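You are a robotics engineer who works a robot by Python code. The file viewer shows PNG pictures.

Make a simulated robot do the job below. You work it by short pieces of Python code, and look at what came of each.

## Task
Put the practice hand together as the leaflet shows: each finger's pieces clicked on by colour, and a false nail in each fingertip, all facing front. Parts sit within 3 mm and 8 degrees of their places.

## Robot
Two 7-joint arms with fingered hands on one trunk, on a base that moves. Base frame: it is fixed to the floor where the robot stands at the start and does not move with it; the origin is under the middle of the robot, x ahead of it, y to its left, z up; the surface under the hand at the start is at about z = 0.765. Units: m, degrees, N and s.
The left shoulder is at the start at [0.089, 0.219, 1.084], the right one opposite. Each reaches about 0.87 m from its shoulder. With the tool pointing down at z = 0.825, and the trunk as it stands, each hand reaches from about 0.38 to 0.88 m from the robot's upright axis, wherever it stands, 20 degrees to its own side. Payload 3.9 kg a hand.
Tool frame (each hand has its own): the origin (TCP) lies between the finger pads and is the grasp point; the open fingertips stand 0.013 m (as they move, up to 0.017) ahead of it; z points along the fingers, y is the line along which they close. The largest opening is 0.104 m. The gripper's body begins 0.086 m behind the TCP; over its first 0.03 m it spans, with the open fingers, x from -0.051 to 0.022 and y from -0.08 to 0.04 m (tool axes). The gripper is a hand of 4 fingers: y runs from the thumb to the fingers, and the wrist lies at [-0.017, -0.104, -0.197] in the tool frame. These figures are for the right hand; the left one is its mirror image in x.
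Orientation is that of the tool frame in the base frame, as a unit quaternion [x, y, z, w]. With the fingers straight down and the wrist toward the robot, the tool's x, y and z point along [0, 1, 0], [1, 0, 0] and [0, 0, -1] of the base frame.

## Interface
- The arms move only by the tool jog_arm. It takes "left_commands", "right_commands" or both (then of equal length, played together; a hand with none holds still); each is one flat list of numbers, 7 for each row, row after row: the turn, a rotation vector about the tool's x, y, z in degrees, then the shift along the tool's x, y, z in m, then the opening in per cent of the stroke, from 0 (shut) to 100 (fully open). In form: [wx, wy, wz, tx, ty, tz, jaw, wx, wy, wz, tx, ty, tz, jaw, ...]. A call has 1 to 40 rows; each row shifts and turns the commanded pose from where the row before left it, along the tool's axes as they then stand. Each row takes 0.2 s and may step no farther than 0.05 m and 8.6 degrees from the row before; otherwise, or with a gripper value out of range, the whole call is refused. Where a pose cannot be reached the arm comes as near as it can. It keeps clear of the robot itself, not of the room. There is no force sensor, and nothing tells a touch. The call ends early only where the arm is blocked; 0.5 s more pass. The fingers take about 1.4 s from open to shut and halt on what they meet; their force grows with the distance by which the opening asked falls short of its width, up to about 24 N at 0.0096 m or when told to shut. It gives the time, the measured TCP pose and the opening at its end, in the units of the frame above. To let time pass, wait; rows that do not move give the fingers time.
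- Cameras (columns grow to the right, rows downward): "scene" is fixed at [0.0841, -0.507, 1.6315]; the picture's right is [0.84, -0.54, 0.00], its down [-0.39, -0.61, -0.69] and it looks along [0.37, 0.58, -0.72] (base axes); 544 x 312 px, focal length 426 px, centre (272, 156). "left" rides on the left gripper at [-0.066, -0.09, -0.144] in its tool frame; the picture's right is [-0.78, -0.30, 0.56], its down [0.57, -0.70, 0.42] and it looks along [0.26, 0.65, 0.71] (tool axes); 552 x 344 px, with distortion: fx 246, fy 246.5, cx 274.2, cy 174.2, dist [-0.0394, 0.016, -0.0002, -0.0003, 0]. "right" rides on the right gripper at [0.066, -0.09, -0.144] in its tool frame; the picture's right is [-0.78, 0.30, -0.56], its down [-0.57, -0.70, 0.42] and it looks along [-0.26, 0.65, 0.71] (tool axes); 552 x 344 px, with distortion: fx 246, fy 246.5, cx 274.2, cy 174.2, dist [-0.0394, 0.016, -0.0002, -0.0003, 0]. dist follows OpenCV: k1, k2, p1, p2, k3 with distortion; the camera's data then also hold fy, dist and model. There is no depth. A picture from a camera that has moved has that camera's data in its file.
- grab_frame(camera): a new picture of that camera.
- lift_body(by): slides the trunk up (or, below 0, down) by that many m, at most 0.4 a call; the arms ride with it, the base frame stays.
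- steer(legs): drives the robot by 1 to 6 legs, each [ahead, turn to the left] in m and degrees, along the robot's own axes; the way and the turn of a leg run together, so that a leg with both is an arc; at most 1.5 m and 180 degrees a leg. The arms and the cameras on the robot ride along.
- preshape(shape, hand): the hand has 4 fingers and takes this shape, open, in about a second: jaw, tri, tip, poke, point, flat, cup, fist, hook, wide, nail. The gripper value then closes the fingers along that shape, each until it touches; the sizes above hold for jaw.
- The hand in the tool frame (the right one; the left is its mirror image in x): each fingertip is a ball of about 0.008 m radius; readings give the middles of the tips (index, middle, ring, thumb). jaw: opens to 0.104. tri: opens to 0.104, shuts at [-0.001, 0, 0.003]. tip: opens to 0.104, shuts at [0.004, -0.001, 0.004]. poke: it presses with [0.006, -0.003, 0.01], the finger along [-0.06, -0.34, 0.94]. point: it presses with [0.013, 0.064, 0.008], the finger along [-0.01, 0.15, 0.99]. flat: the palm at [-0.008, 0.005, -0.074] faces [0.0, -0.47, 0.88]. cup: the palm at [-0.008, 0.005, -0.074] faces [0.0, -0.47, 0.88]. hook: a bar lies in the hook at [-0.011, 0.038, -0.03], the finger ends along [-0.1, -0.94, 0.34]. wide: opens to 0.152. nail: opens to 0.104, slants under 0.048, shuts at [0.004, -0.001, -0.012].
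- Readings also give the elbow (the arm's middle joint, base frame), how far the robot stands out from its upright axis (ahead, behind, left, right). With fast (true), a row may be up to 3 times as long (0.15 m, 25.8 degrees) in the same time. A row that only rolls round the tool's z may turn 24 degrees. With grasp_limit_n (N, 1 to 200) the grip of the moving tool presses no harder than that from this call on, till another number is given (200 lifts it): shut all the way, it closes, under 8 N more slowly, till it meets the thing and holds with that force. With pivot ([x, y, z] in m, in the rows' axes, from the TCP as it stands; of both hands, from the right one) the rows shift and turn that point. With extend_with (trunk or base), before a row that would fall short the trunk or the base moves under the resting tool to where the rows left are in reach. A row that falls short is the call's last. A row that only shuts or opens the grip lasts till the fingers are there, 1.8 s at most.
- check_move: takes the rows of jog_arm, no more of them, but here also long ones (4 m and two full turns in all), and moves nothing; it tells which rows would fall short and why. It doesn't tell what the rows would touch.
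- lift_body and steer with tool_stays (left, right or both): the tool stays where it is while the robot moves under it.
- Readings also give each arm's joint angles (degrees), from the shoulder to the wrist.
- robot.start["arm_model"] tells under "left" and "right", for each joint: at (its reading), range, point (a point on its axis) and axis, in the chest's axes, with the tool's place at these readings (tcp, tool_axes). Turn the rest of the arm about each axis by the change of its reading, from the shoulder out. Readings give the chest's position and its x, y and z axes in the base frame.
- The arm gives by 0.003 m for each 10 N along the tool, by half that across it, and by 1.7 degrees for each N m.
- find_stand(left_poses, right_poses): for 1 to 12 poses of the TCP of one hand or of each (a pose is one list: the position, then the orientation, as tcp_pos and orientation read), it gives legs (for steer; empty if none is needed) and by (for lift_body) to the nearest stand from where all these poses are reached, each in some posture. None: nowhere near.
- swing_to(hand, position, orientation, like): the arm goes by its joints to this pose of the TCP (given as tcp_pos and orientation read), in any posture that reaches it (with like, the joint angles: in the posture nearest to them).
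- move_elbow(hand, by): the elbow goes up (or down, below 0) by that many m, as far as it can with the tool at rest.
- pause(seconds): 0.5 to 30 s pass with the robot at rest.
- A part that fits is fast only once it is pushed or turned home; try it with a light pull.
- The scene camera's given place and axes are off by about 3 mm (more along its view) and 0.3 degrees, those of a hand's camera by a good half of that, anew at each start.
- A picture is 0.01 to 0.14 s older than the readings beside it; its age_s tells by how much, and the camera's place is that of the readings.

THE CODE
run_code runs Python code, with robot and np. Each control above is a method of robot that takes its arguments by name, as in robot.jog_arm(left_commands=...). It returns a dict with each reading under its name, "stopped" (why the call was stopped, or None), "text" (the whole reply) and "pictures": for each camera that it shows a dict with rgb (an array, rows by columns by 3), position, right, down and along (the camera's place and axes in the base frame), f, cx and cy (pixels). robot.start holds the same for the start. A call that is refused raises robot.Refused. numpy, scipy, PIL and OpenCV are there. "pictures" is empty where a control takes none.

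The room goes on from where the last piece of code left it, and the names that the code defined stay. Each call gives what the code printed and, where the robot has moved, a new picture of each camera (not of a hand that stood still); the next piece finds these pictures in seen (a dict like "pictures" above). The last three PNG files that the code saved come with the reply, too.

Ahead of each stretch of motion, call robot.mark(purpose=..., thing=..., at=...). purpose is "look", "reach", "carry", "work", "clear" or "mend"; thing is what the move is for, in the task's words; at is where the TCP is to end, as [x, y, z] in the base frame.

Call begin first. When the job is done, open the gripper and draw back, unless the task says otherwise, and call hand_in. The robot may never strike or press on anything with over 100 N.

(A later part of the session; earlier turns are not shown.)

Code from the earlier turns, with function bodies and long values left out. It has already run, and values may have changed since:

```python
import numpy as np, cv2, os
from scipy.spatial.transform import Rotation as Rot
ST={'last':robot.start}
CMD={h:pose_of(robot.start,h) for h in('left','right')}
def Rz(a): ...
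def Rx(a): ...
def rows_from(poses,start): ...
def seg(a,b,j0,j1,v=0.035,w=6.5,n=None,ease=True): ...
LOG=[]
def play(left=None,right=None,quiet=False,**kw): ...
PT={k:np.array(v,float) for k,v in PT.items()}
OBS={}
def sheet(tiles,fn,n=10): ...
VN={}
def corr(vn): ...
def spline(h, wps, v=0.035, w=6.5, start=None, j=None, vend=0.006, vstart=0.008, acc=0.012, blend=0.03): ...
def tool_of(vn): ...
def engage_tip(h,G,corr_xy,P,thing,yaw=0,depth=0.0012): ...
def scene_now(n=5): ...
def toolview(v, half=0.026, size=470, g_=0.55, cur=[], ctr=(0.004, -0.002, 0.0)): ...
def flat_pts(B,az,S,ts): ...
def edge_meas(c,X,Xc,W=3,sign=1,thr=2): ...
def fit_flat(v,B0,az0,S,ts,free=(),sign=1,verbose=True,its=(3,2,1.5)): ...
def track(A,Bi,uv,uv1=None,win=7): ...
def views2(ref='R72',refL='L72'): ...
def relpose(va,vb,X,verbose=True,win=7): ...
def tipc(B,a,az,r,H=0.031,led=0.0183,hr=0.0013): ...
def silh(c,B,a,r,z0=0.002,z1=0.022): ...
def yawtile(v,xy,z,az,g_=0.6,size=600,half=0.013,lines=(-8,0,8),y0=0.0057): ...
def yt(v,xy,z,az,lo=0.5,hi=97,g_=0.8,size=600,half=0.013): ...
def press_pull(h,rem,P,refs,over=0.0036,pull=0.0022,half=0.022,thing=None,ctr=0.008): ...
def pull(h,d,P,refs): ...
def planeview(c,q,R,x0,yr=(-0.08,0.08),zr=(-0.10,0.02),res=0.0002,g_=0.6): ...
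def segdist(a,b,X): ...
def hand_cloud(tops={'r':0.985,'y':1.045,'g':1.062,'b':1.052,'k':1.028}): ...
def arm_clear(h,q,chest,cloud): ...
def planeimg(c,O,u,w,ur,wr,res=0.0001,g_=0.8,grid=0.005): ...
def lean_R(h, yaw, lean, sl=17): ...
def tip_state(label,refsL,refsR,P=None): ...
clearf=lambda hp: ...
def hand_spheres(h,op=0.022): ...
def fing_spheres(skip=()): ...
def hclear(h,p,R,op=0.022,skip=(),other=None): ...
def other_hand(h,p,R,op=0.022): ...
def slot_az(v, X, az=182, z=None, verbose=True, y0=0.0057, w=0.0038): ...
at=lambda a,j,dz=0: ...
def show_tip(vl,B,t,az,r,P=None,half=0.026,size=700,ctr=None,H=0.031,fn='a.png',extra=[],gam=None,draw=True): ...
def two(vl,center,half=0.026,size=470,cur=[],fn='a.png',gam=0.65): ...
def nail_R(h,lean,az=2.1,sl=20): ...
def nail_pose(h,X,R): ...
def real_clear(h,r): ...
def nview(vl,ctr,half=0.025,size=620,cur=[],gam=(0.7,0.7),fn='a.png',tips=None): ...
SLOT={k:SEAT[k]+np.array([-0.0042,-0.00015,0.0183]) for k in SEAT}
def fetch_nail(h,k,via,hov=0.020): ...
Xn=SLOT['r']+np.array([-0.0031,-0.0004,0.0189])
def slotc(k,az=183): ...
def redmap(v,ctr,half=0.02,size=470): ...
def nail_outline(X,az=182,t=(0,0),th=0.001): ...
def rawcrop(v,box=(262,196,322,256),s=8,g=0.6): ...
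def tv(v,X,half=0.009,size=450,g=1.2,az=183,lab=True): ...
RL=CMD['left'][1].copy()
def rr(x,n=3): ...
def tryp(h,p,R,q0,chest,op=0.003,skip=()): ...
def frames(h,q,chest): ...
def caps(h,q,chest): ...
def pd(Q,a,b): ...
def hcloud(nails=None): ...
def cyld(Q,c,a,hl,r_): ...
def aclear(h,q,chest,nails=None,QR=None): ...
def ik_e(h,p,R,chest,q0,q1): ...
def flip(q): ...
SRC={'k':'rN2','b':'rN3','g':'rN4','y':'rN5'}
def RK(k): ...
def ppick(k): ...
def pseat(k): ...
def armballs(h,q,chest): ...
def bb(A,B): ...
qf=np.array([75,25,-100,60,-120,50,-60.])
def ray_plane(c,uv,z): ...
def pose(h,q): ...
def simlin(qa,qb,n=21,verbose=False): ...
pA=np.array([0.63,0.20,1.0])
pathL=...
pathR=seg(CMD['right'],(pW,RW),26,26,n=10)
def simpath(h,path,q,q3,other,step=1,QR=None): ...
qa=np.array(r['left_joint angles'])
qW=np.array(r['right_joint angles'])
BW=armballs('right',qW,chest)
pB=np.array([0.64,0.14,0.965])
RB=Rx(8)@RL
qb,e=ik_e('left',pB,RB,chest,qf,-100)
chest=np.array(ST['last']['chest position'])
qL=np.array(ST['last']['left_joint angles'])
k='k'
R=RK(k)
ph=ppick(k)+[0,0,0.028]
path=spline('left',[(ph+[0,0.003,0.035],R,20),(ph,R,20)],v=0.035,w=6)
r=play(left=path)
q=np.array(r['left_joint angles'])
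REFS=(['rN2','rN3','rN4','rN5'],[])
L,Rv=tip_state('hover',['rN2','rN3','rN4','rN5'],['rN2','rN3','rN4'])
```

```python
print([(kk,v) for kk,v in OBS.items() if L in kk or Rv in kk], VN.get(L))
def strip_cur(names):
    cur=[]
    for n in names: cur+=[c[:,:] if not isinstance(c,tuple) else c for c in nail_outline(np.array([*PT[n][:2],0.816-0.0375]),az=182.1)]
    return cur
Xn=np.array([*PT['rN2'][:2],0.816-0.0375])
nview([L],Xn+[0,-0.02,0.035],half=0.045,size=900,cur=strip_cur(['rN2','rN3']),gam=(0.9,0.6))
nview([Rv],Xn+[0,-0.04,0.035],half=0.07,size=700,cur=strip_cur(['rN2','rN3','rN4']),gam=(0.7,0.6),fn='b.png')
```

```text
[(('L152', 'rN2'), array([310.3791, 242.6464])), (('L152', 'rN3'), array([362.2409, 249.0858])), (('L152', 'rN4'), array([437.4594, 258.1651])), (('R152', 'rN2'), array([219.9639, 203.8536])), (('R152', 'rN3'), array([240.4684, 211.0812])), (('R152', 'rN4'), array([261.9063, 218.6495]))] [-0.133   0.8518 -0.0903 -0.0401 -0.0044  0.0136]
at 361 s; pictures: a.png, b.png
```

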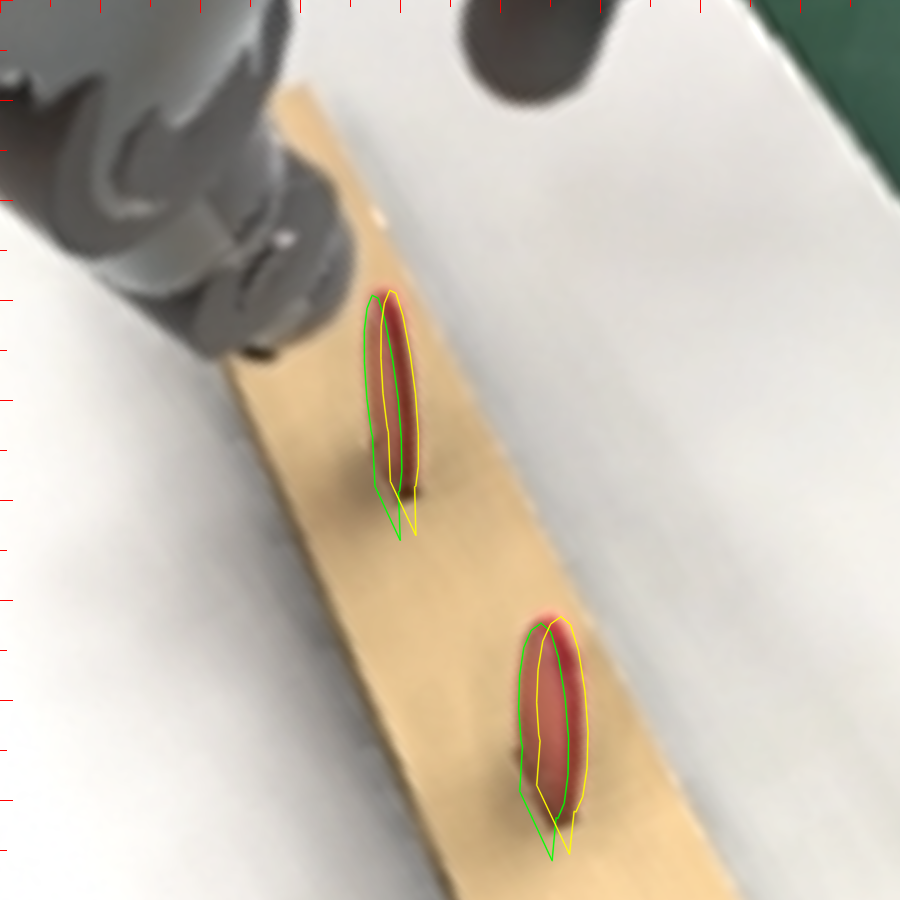

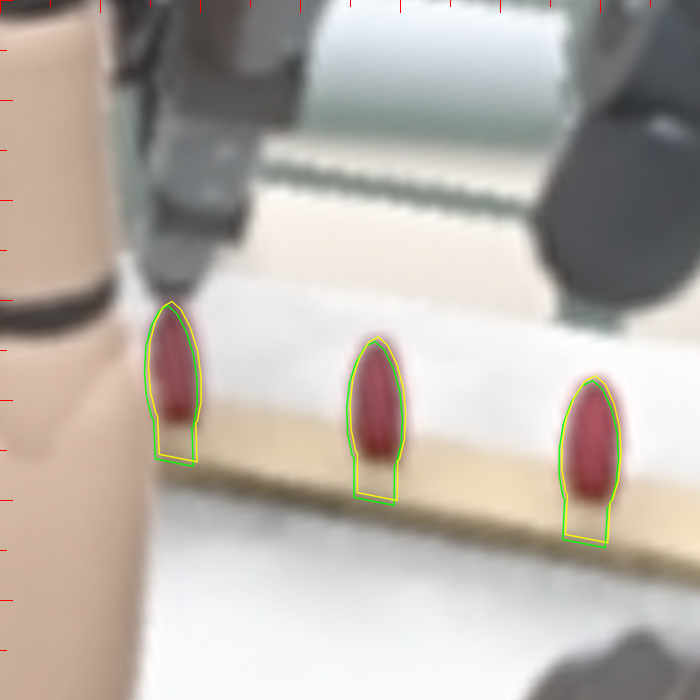

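```python
p,R=CMD['left']; p=p.copy()
pt=ppick('k')+(p-tool_of(L)[0])*[1,1,0.7]
r=play(left=seg((p,R),(pt,R),20,16,n=5))
print(r['left_fingertips'],aclear('left',np.array(r['left_joint angles']),chest))
L,Rv=tip_state('at nail',['rN3','rN4','rN5'],['rN3','rN4'])
print(ppick('k'))
def tipballs(v,r,h='left'):
    p,R=tool_of(v); T=np.array(r[h+'_fingertips'])
    return [p+R@T[0],p+R@T[3]]
print(np.round(tipballs(L,r),4))
nview([L,Rv],Xn+[0,0,0.03],half=0.03,size=700,cur=strip_cur(['rN2']),gam=(0.9,0.6))
```

```text
left pos [0.6314 0.0972 0.8143] err mm [ 1.  -0.8 -0.1] rot err [-0.   0.   0.1] w 0.0157 q [85.5, 17.3, -106.1, 44.3, -120.7, 68.4, -79.6]
stopped: None clock 362.6
[[-0.0081, 0.0147, 0.004], [0.0116, -0.0033, -0.0464], [0.0306, -0.008, -0.0543], [0.0004, -0.0158, 0.0027]] 0.0255
at nail ('L153', 'R153') [array([0.6299, 0.0972, 0.815 ]), array([ 0.3923, -0.0725,  0.9499])]
[0.6303 0.0979 0.8135]
[[0.6466 0.101  0.8133]
 [0.6179 0.0881 0.8094]]
at 363 s; pictures: scene, left, a.png
```

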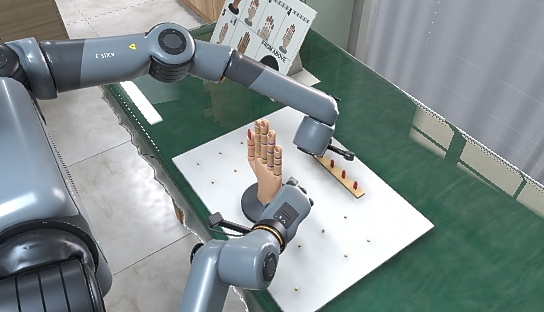

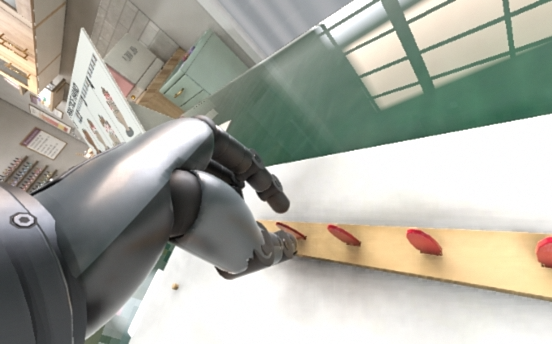

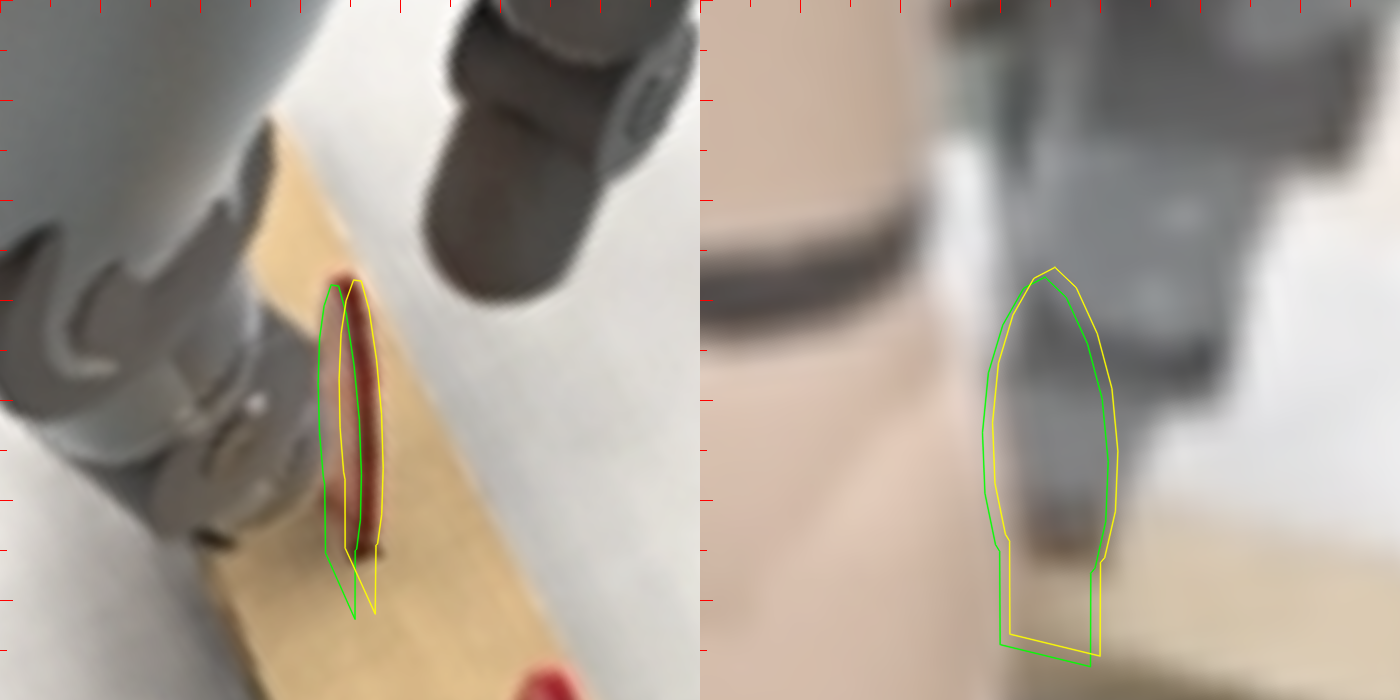

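```python
p,R=CMD['left']; p=p.copy()
p1=p+[0,0.0005,-0.001]
r=play(left=[(p1,R,16),(p1,R,0)],grasp_limit_n=7.5)
print(r['left_fingertips'])
L,Rv=tip_state('gripped',['rN3','rN4','rN5'],['rN3','rN4'])
print(np.round(tipballs(L,r),4))
nview([L,Rv],Xn+[0,0,0.03],half=0.03,size=700,cur=strip_cur(['rN2']),gam=(0.9,0.6))
```

```text
left pos [0.6303 0.0982 0.8134] err mm [-0.1 -0.3  0. ] rot err [-0.  -0.   0.2] w 0.0 q [85.4, 17.3, -106.2, 44.4, -120.8, 68.4, -79.4]
stopped: None clock 363.9
[[-0.0069, 0.004, 0.0051], [0.011, -0.0029, -0.0468], [0.03, -0.0069, -0.0556], [0.0013, -0.0073, 0.0036]]
gripped ('L154', 'R154') [array([0.6293, 0.098 , 0.813 ]), array([ 0.3923, -0.0725,  0.9498])]
[[0.6373 0.0962 0.8083]
 [0.6233 0.095  0.8082]]
at 364 s; pictures: scene, left, a.png
```

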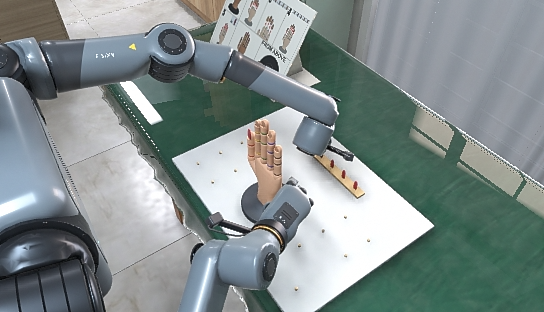

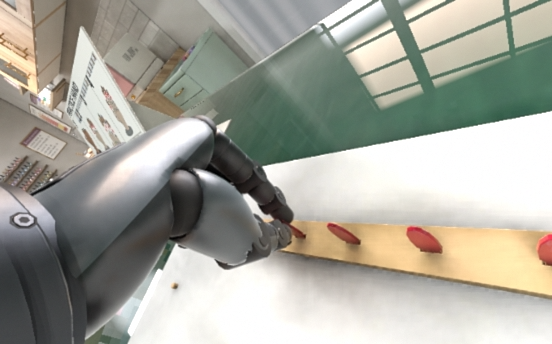

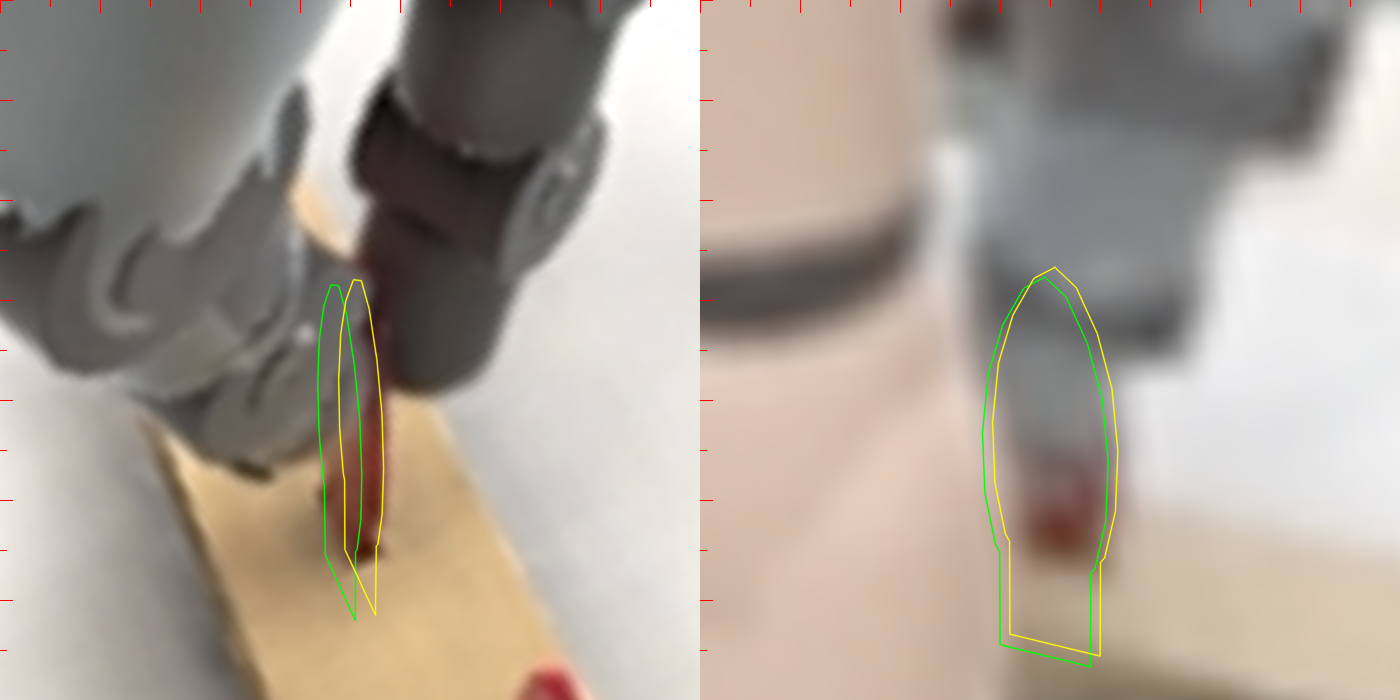

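```python
def carry_path(k,yaw,hov=0.018,ztop=None,back=0.0):
    p,R=CMD['left']; p=p.copy(); R2=Rz(yaw)@R
    pc,Rc=tool_of(L)
    c=Rc.T@(np.array([*PT[SRC[k]][:2],0.816-0.0375])-pc)   # tab end in the tool frame
    ph=SLOT[k]+[back,0,hov]-R2@c
    lift=[(p+[0,0,z],R,0) for z in (0.004,0.011,0.02)]
    zt=ph[2]+0.022 if ztop is None else ztop
    wps=[(p+[0,0,0.09],R,0),(np.array([0.56,(p[1]+2*ph[1])/3,zt-0.03]),R2,0),(np.array([0.47,ph[1],zt]),R2,0),(ph+[0.003,0,0.012],R2,0),(ph,R2,0)]
    return lift+spline('left',wps,start=(lift[-1][0],R),j=0,vstart=0.014,v=0.04,acc=0.012,blend=0.03),c
path,TAB=carry_path('k',-4)
qL=np.array(ST['last']['left_joint angles'])
o,q=simpath('left',path,qL,-105,BW,QR=hcloud())
Qh0,rad0=hcloud()
tabc=[(np.linalg.norm(Qh0-(pp+RR_@TAB),axis=1)-rad0).min() for pp,RR_,j in path]
print(TAB); print(np.c_[np.array([x[0] for x in path]).round(3),o.round(3),np.round(tabc,3)])
print(robot.check_move(left_commands=rows_from(path,CMD['left']))['text'][:60])
```

```text
[-0.006  -0.0072  0.0334]
[[   0.63     0.098    0.817    0.024    0.041    0.074    0.      45.716 -121.867   69.016  -79.527    0.187]
 [   0.63     0.098    0.824    0.024    0.041    0.074    0.      46.891 -121.456   69.494  -79.545    0.187]
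 [   0.63     0.098    0.833    0.024    0.041    0.075    0.      48.308 -120.911   70.081  -79.609    0.186]
 [   0.63     0.098    0.847    0.026    0.042    0.076    0.      50.319 -120.036   70.938  -79.79     0.186]
 [   0.63     0.098    0.87     0.028    0.044    0.082    0.      53.191 -118.531   72.229  -80.282    0.186]
 [   0.627    0.096    0.902    0.038    0.052    0.091    0.      57.075 -116.392   74.214  -80.742    0.183]
 [   0.614    0.085    0.937    0.049    0.061    0.097    0.      63.162 -114.146   76.754  -80.242    0.169]
 [   0.598    0.071    0.971    0.064    0.066    0.109    0.      68.461 -111.506   79.21   -79.707    0.153]
 [   0.581    0.057    1.004    0.075    0.074    0.121    0.      72.609 -108.454   81.318  -79.647    0.143]
 [   0.564    0.043    1.036    0.094    0.089    0.137    0.      76.118 -105.193   83.184  -79.7      0.126]
 [   0.535    0.031    1.056    0.107    0.077    0.123    0.      81.314 -102.295   85.524  -77.203    0.097]
 [   0.499    0.019    1.068    0.119    0.059    0.108    0.      87.286  -99.213   87.83   -73.157    0.063]
 [   0.469    0.011    1.075    0.131    0.044    0.099    0.      91.825  -96.606   89.254  -69.756    0.039]
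 [   0.447    0.009    1.073    0.135    0.032    0.087    0.      95.706  -95.365   89.953  -66.609    0.023]
 [   0.433    0.009    1.07     0.137    0.026    0.081    0.      98.29   -94.713   90.302  -64.4      0.015]
 [   0.427    0.009    1.067    0.137    0.024    0.077    0.      99.414  -94.561   90.415  -63.264    0.014]
 [   0.425    0.009    1.062    0.134    0.02     0.074    0.      99.897  -94.855   90.412  -62.443    0.012]
 [   0.423    0.009    1.056    0.13     0.016    0.07     0.     100.206  -95.331   90.381  -61.657    0.007]]
every row is in reach
left fingertips at the last pose, as n
at 364 s; pictures: scene
```

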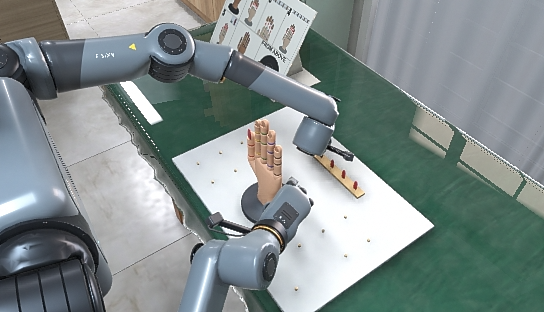

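```python
robot.mark(purpose='carry',thing='false nail for the little finger',at=pseat('k').tolist())
r=play(left=path)
print(r['left_fingertips'])
L,Rv=tip_state('hover k',['rN3','rN4','rN5'],['rN3','rN4'])
def shownail(L,Rv,k,X=None,az=182,t=(0,0),half=0.028,dz=0.022,fn='a.png',size=700):
    cur=slotc(k,az=AZ[k])
    if X is not None: cur=cur+nail_outline(X,az=az,t=t)
    nview([L,Rv],SLOT[k]+np.array([0,0,dz]),half=half,size=size,cur=cur,gam=(0.9,0.7),fn=fn)
AZ={'r':183,'y':182.3,'g':180.6,'b':178,'k':179.7}
pc,Rc=tool_of(L); Xt=pc+Rc@TAB; print((Xt-SLOT['k'])*1000, np.round(tipballs(L,r),4))
shownail(L,Rv,'k',Xt,az=179)
nview([L,Rv],SLOT['k']+np.array([0,0,0.022]),half=0.028,size=700,gam=(0.9,0.7),fn='b.png')
```

```text
left pos [0.4225 0.0086 1.0556] err mm [-0.8 -0.7 -0.3] rot err [ 0.2 -0.2  0.3] w 0.0 q [116.0, 36.6, -94.8, 100.3, -103.3, 99.3, -62.8]
stopped: None clock 367.9
[[-0.007, 0.0046, 0.0039], [0.0109, -0.0027, -0.0572], [0.0304, -0.0049, -0.0637], [0.0009, -0.0071, 0.0019]]
hover k ('L155', 'R155') [array([0.422 , 0.0091, 1.056 ]), array([ 0.3921, -0.0724,  0.9497])]
[-1.1547 -0.114  18.0919] [[0.4303 0.0068 1.0526]
 [0.4161 0.0061 1.0528]]
at 368 s; pictures: scene, left, a.png, b.png
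```

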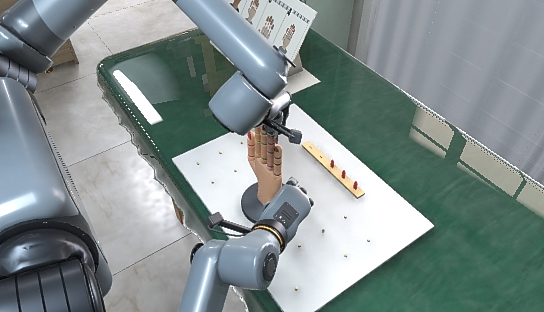

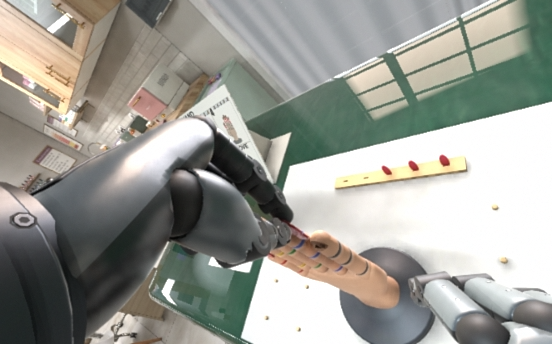

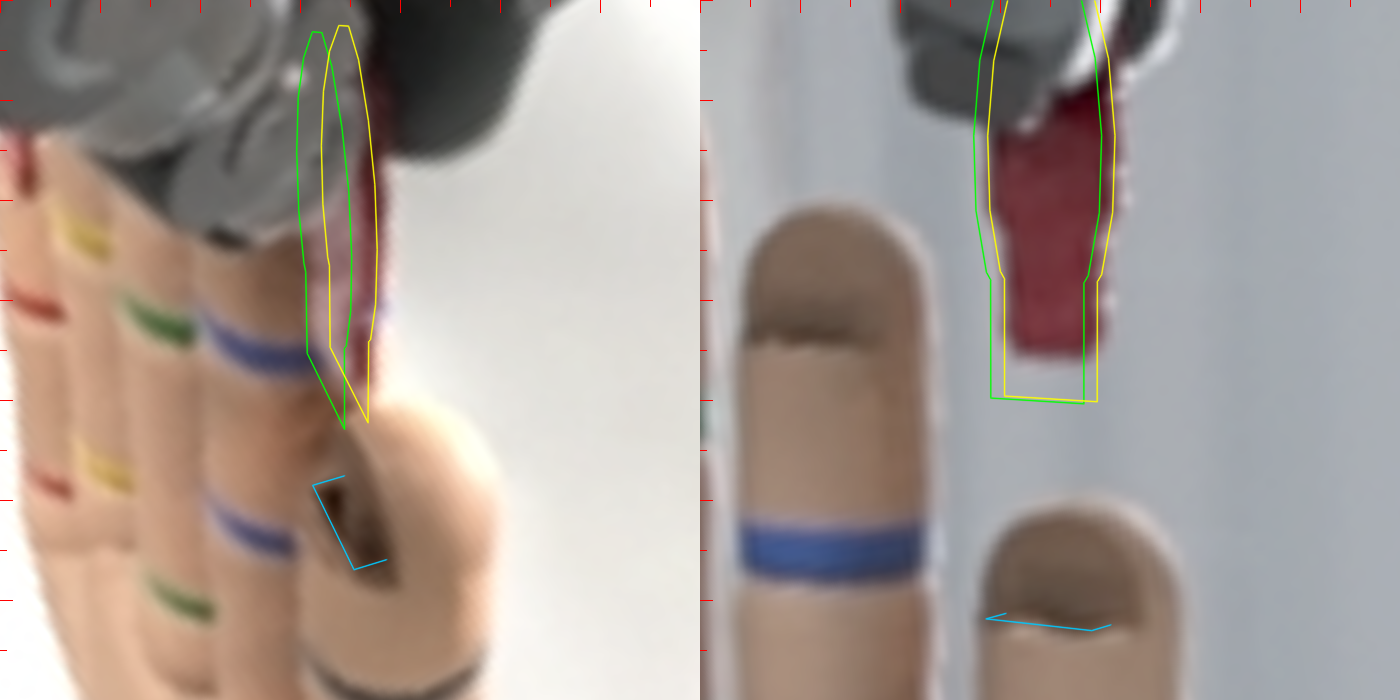

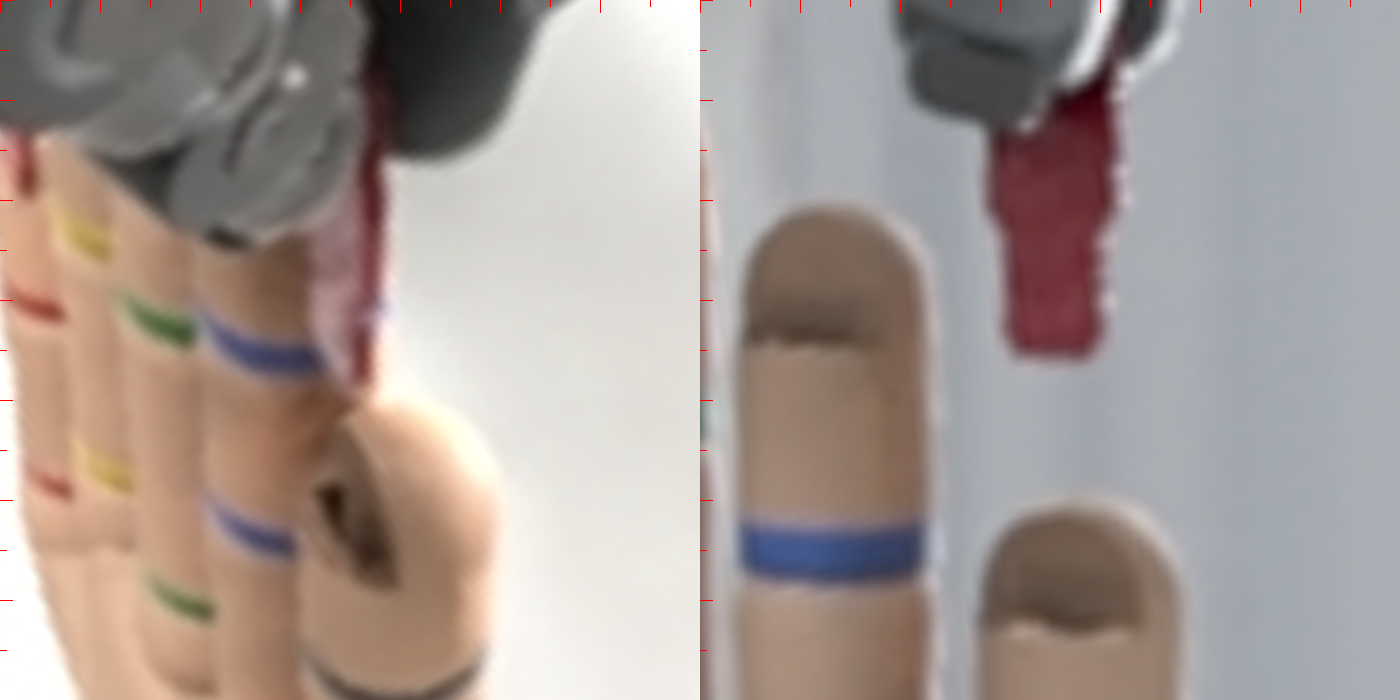

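```python
def move_nail(L,Xt,d,dR=np.eye(3),n=4,j=0,run=True,**kw):
    p,R=CMD['left']; p=p.copy(); pc=tool_of(L)[0]
    p2=p+(dR-np.eye(3))@(pc-Xt)+np.array(d)/1000; R2=dR@R
    path=seg((p,R),(p2,R2),j,j,n=n)
    print('hclear',round(hclear('left',p2,R2,op=0.003,skip=(k,)),4))
    return play(left=path,**kw) if run else (p2,R2)
Xt=SLOT['k']+np.array([-0.0008,-0.001,0.0215])
p2,R2=move_nail(L,Xt,(0.2,0.8,-30.8),Rz(-3),run=False)
r=move_nail(L,Xt,(0.2,0.8,-17.5),Rz(-3),n=5)
print(r['left_fingertips'])
L,Rv=tip_state('low k',['rN3','rN4','rN5'],['rN3','rN4'])
nview([L,Rv],SLOT['k']+np.array([0,0,0.008]),half=0.016,size=700,gam=(1.0,0.7),cur=slotc('k',az=AZ['k']),fn='a.png')
two([Rv],SLOT['k']+np.array([0,0.03,0.045]),half=0.07,size=800,fn='b.png',gam=0.6)
```

```text
hclear 0.0033
hclear 0.0048
left pos [0.4233 0.0092 1.0374] err mm [-0.4 -1.  -1. ] rot err [-0.   0.1  0.1] w 0.0 q [114.5, 36.9, -95.8, 102.3, -105.7, 96.5, -62.8]
stopped: None clock 369.1
[[-0.007, 0.0046, 0.0039], [0.0108, -0.0022, -0.0575], [0.0312, -0.0042, -0.0642], [0.0003, -0.0069, 0.0014]]
low k ('L156', 'R156') [array([0.422 , 0.0098, 1.0377]), array([ 0.3922, -0.0726,  0.9496])]
at 369 s; pictures: scene, left, a.png, b.png
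```

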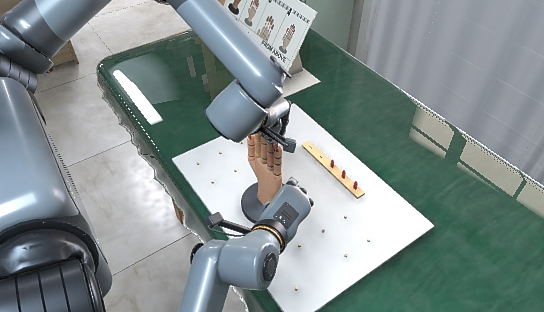

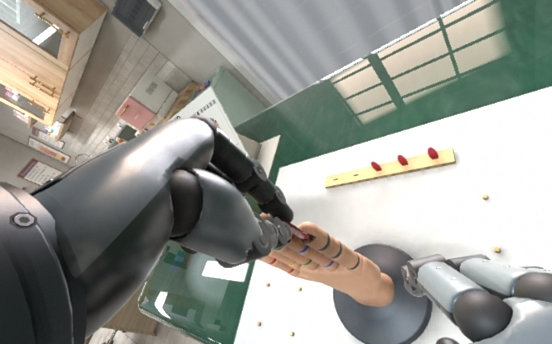

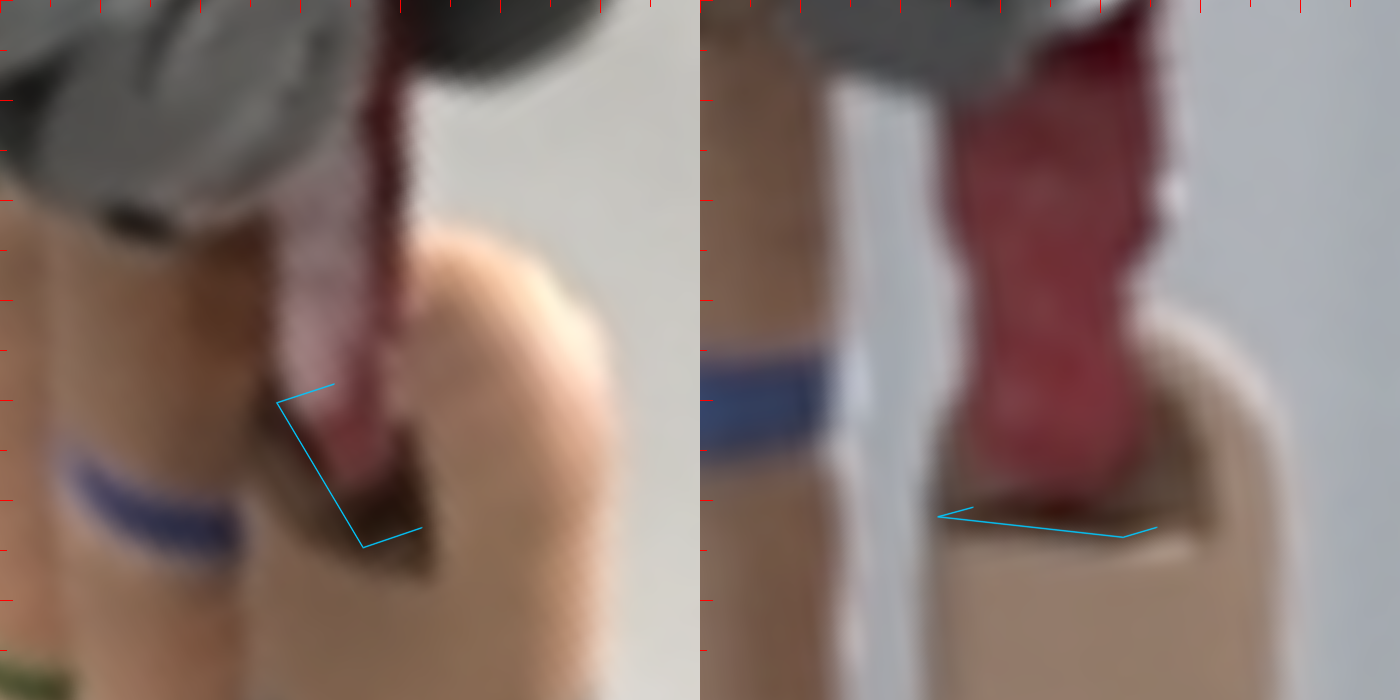

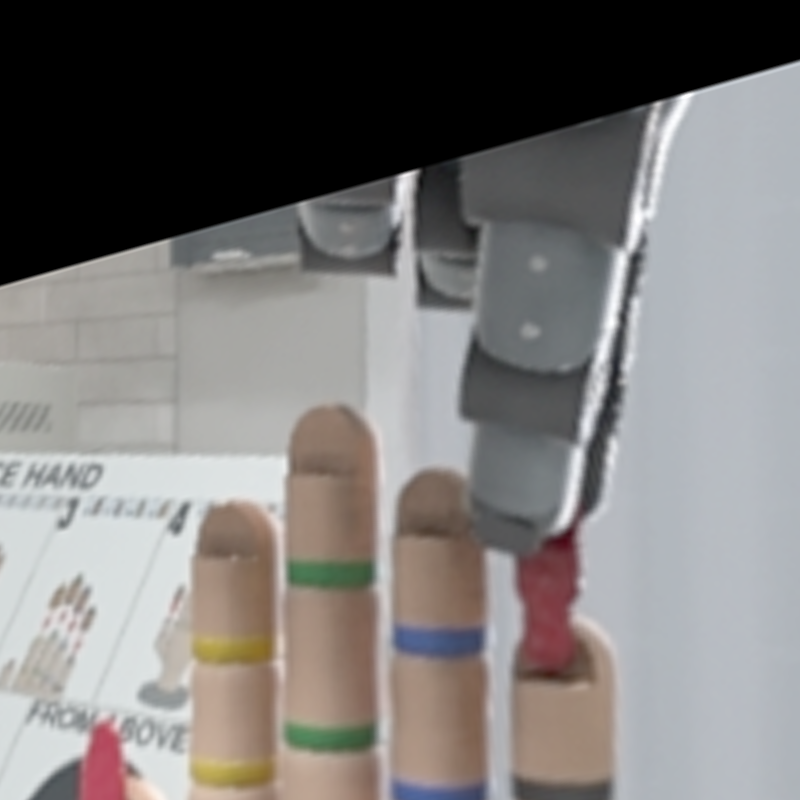

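```python
sheet([tv(v,SLOT['k'],half=0.011,size=550,az=AZ['k'],g=0.5) for v in ('L155',L)],'a.png',n=2)
X=SLOT['k']+np.array([0,0,0.003])
nview([L,Rv],SLOT['k']+np.array([0,0,0.006]),half=0.014,size=700,gam=(0.5,0.5),cur=nail_outline(X,az=AZ['k']),fn='b.png')
nview([L,Rv],SLOT['k']+np.array([0,0,0.006]),half=0.014,size=700,gam=(0.5,0.5),fn='c.png')
```

```text
at 369 s; pictures: a.png, b.png, c.png
```

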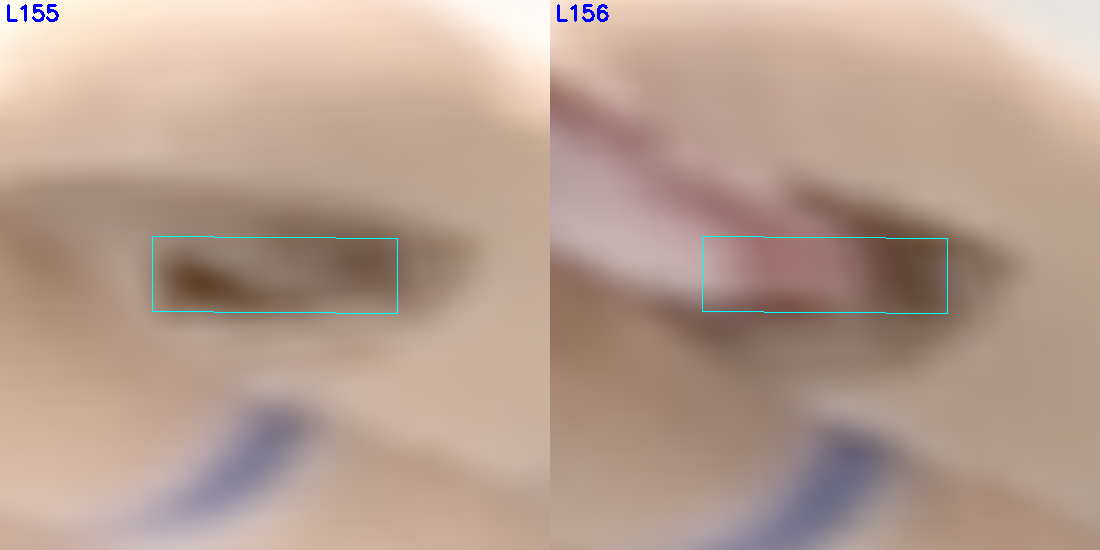

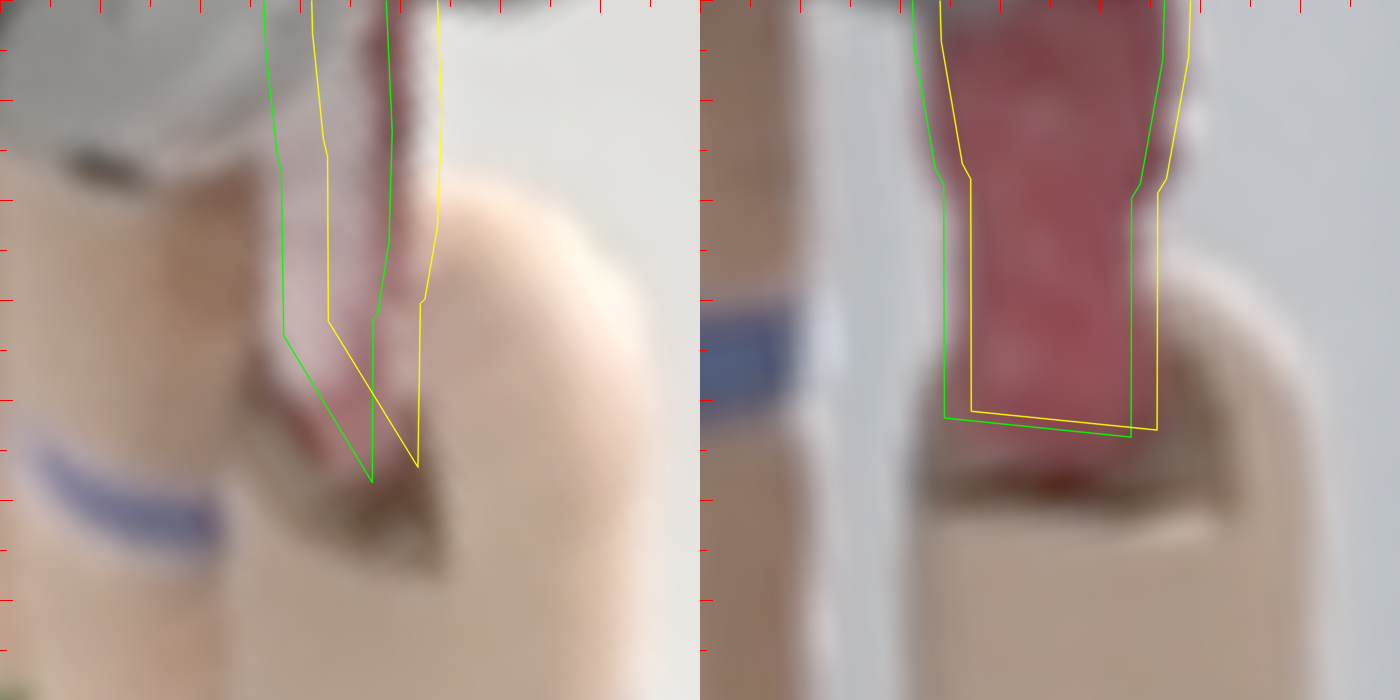

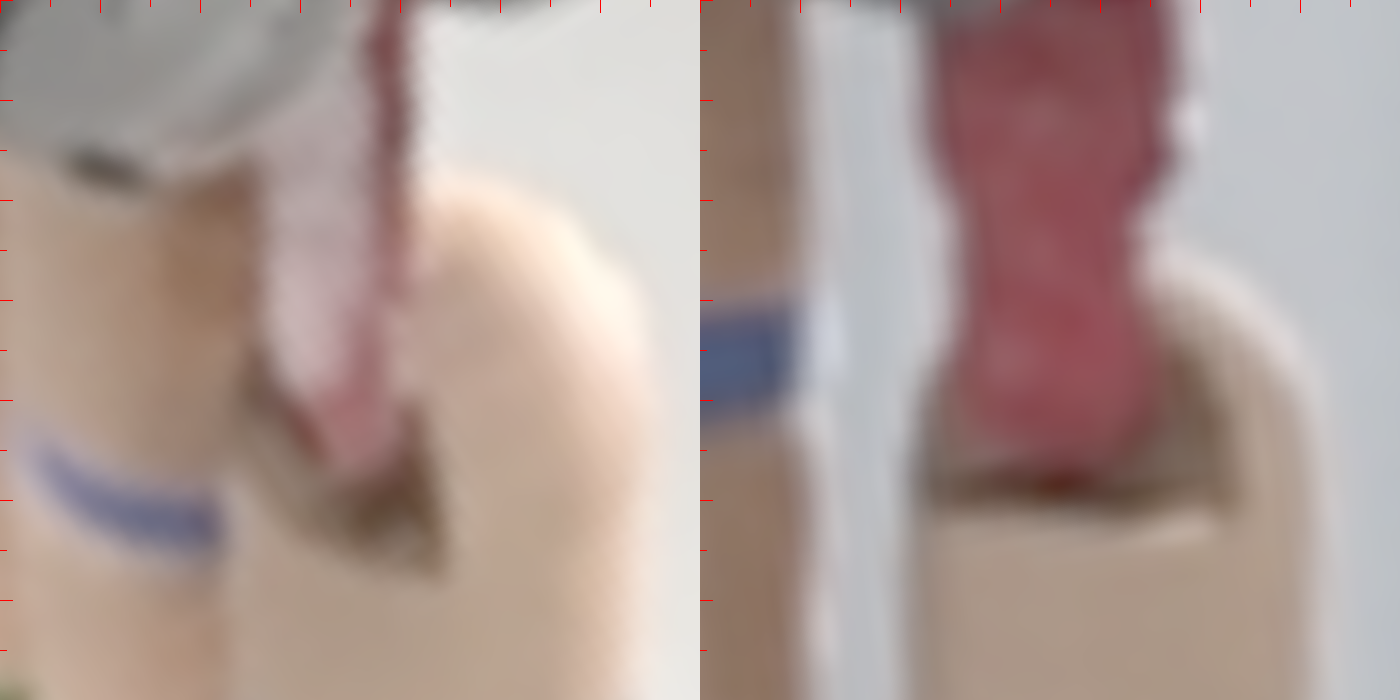

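```python
r=move_nail(L,SLOT['k'],(0.4,0.3,-5.5),n=3)
print(r['left_fingertips'])
L,Rv=tip_state('feed k',['rN3','rN4','rN5'],['rN3','rN4'])
nview([L,Rv],SLOT['k']+np.array([0,0,0.008]),half=0.018,size=700,gam=(0.55,0.55),fn='c.png')
```

```text
hclear 0.003
left pos [0.424  0.01   1.0326] err mm [-0.1 -0.5 -0.3] rot err [-0.   0.1  0.1] w 0.0 q [114.1, 36.7, -96.2, 102.2, -106.1, 96.2, -62.5]
stopped: None clock 370.0
[[-0.007, 0.0046, 0.0039], [0.0108, -0.0022, -0.0575], [0.0312, -0.0042, -0.0642], [0.0003, -0.0069, 0.0014]]
feed k ('L157', 'R157') [array([0.4234, 0.0108, 1.0314]), array([ 0.3921, -0.0725,  0.9497])]
at 370 s; pictures: scene, left, c.png
```

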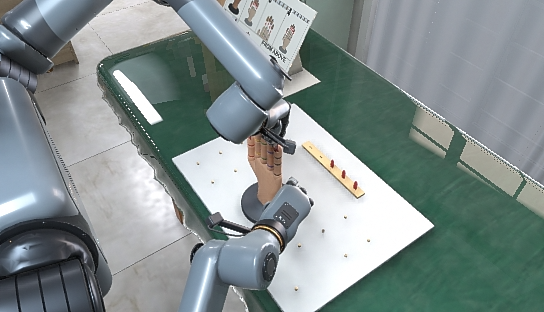

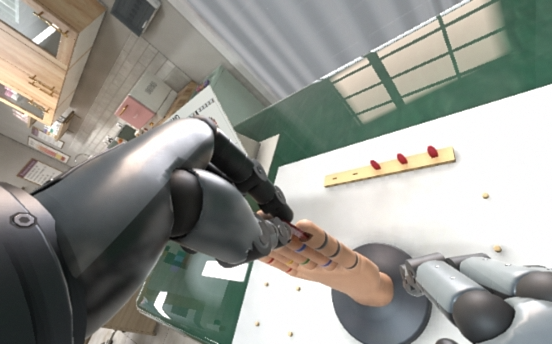

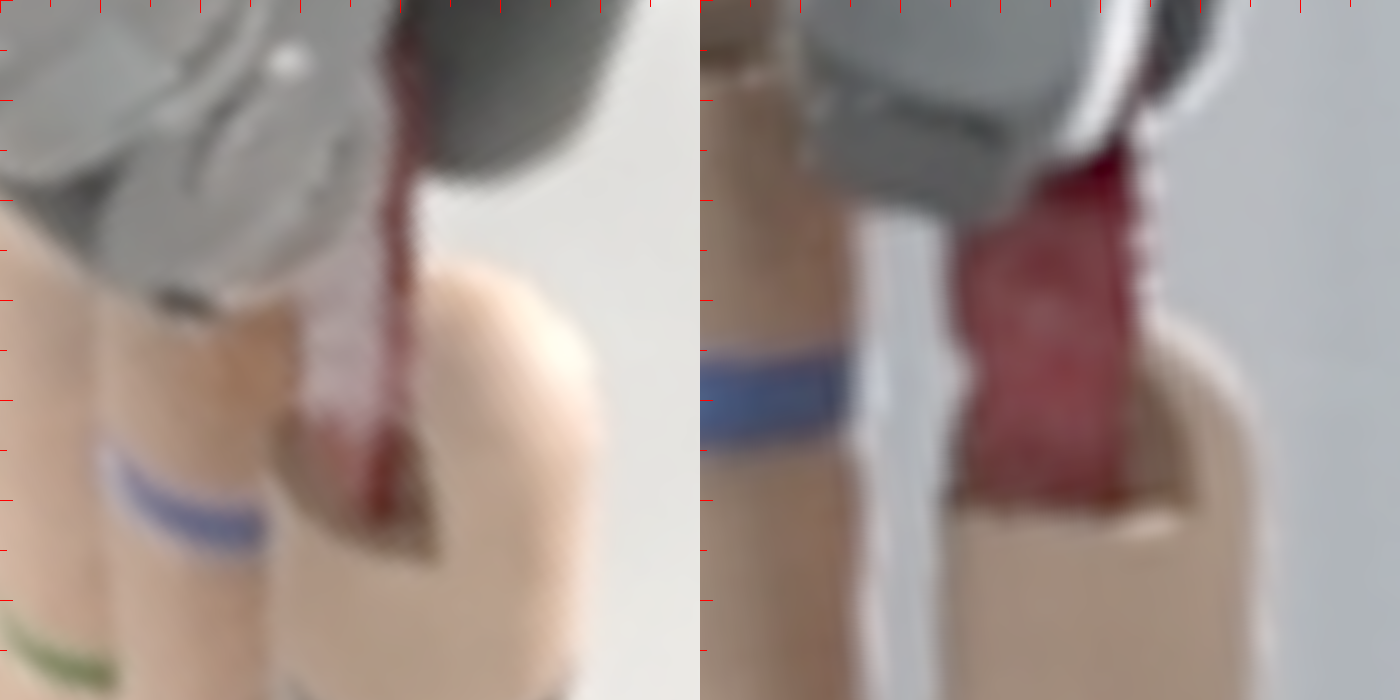

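```python
p,R=CMD['left']; p=p.copy()
robot.mark(purpose='work',thing='false nail in the little finger',at=(p+[0,0,-0.007]).tolist())
p1=p+[0,-0.0002,-0.0058]; p2=p1+[0,0,-0.0042]
r=play(left=seg((p,R),(p1,R),0,0,n=3,ease=False)+seg((p1,R),(p2,R),0,0,n=3,ease=False),grasp_limit_n=13)
print(r['left_fingertips'])
Lp,Rp=tip_state('pressed k',['rN3','rN4','rN5'],['rN3','rN4'])
nview([Lp,Rp],SLOT['k']+np.array([0,0,0.008]),half=0.018,size=700,gam=(0.55,0.55),fn='c.png')
two([Rp],SLOT['k']+np.array([0,0.03,0.04]),half=0.06,size=700,fn='b.png',gam=0.6)
```

```text
left pos [0.4241 0.0085 1.0251] err mm [ 0.  -1.8  2.2] rot err [-0.   0.   0.3] w 0.0 q [113.5, 36.0, -96.6, 102.1, -106.7, 95.9, -61.7]
stopped: None clock 371.5
[[-0.007, 0.0041, 0.0039], [0.0108, -0.0022, -0.0575], [0.0312, -0.0042, -0.0642], [0.0001, -0.0056, 0.0019]]
pressed k ('L158', 'R158') [array([0.4233, 0.0105, 1.0249]), array([ 0.3917, -0.0725,  0.9499])]
at 371 s; pictures: scene, left, c.png, b.png
```

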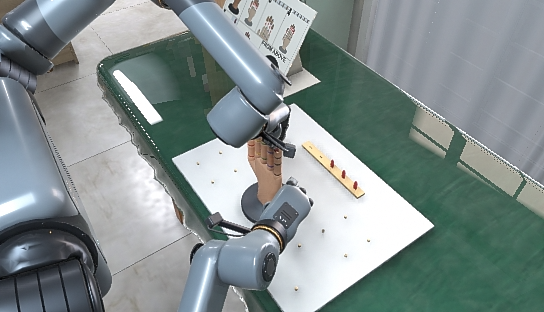

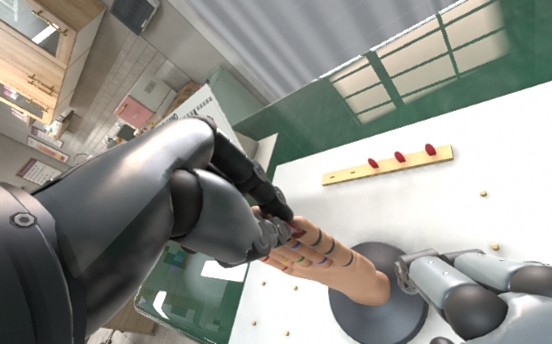

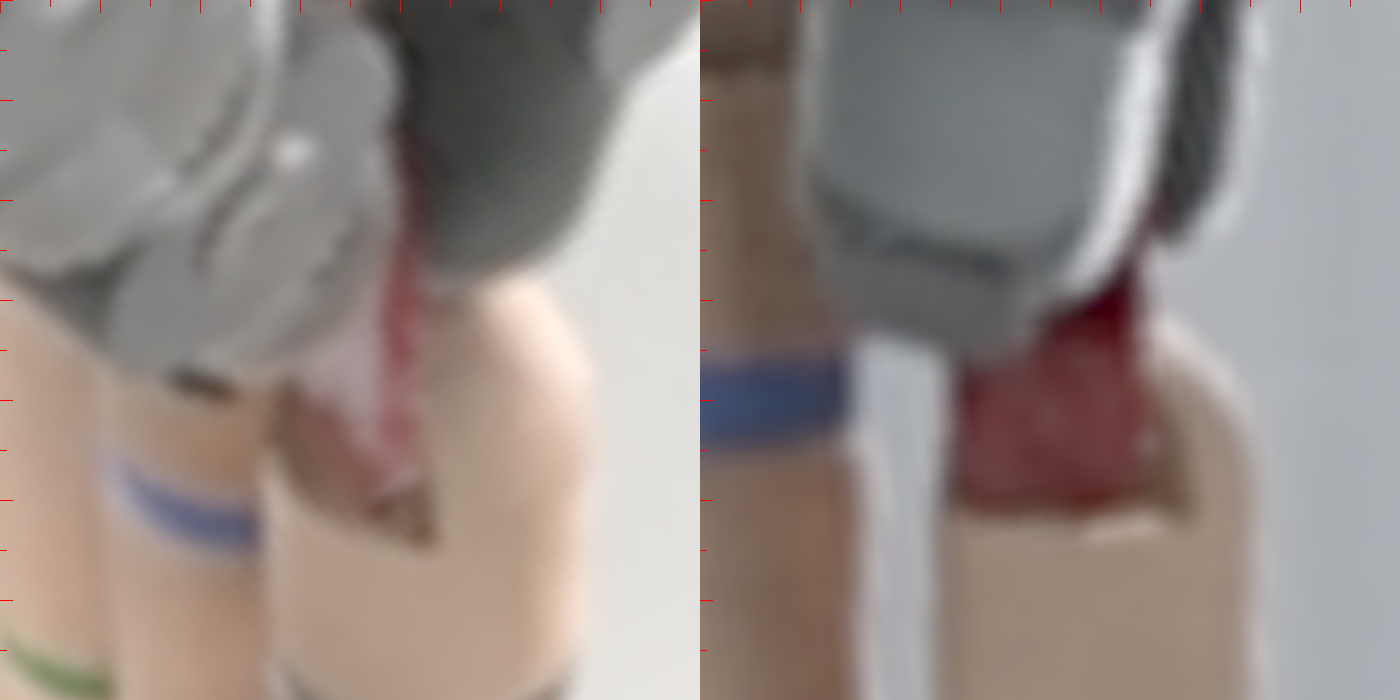

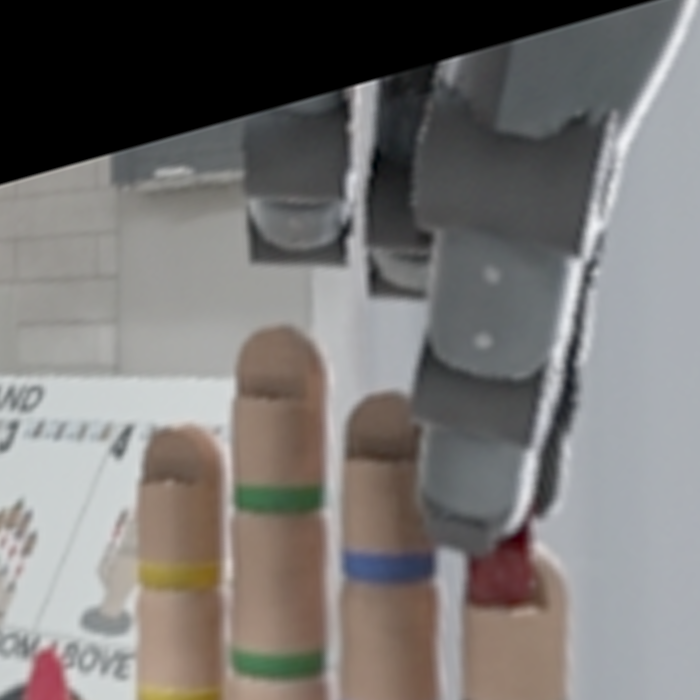

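```python
p,R=CMD['left']; p=p.copy()
p1=p+[0,0,-0.0013]; p2=p+[0,0,0.0046]
r=play(left=[(p1,R,0),(p1,R,0)]+seg((p1,R),(p2,R),0,0,n=3,ease=False))
print(r['left_fingertips'])
Lq,Rq=tip_state('pull k',['rN3','rN4','rN5'],['rN3','rN4'])
two(['R157',Rp,Rq],SLOT['k']+np.array([0,0,0.008]),half=0.016,size=560,fn='b.png',gam=0.55)
two(['L157',Lp,Lq],SLOT['k']+np.array([0,0,0.008]),half=0.016,size=560,fn='a.png',gam=0.6)
```

```text
left pos [0.4234 0.0105 1.0264] err mm [-0.7  0.2 -1.1] rot err [0.  0.1 0.3] w 0.0 q [113.7, 36.2, -96.4, 102.1, -106.5, 96.0, -62.0]
stopped: None clock 372.9
[[-0.007, 0.0041, 0.0039], [0.0108, -0.0022, -0.0575], [0.0312, -0.0042, -0.0642], [0.0001, -0.0056, 0.0019]]
pull k ('L159', 'R159') [array([0.4233, 0.0101, 1.0258]), array([ 0.392 , -0.0726,  0.9498])]
at 373 s; pictures: scene, b.png, a.png
```

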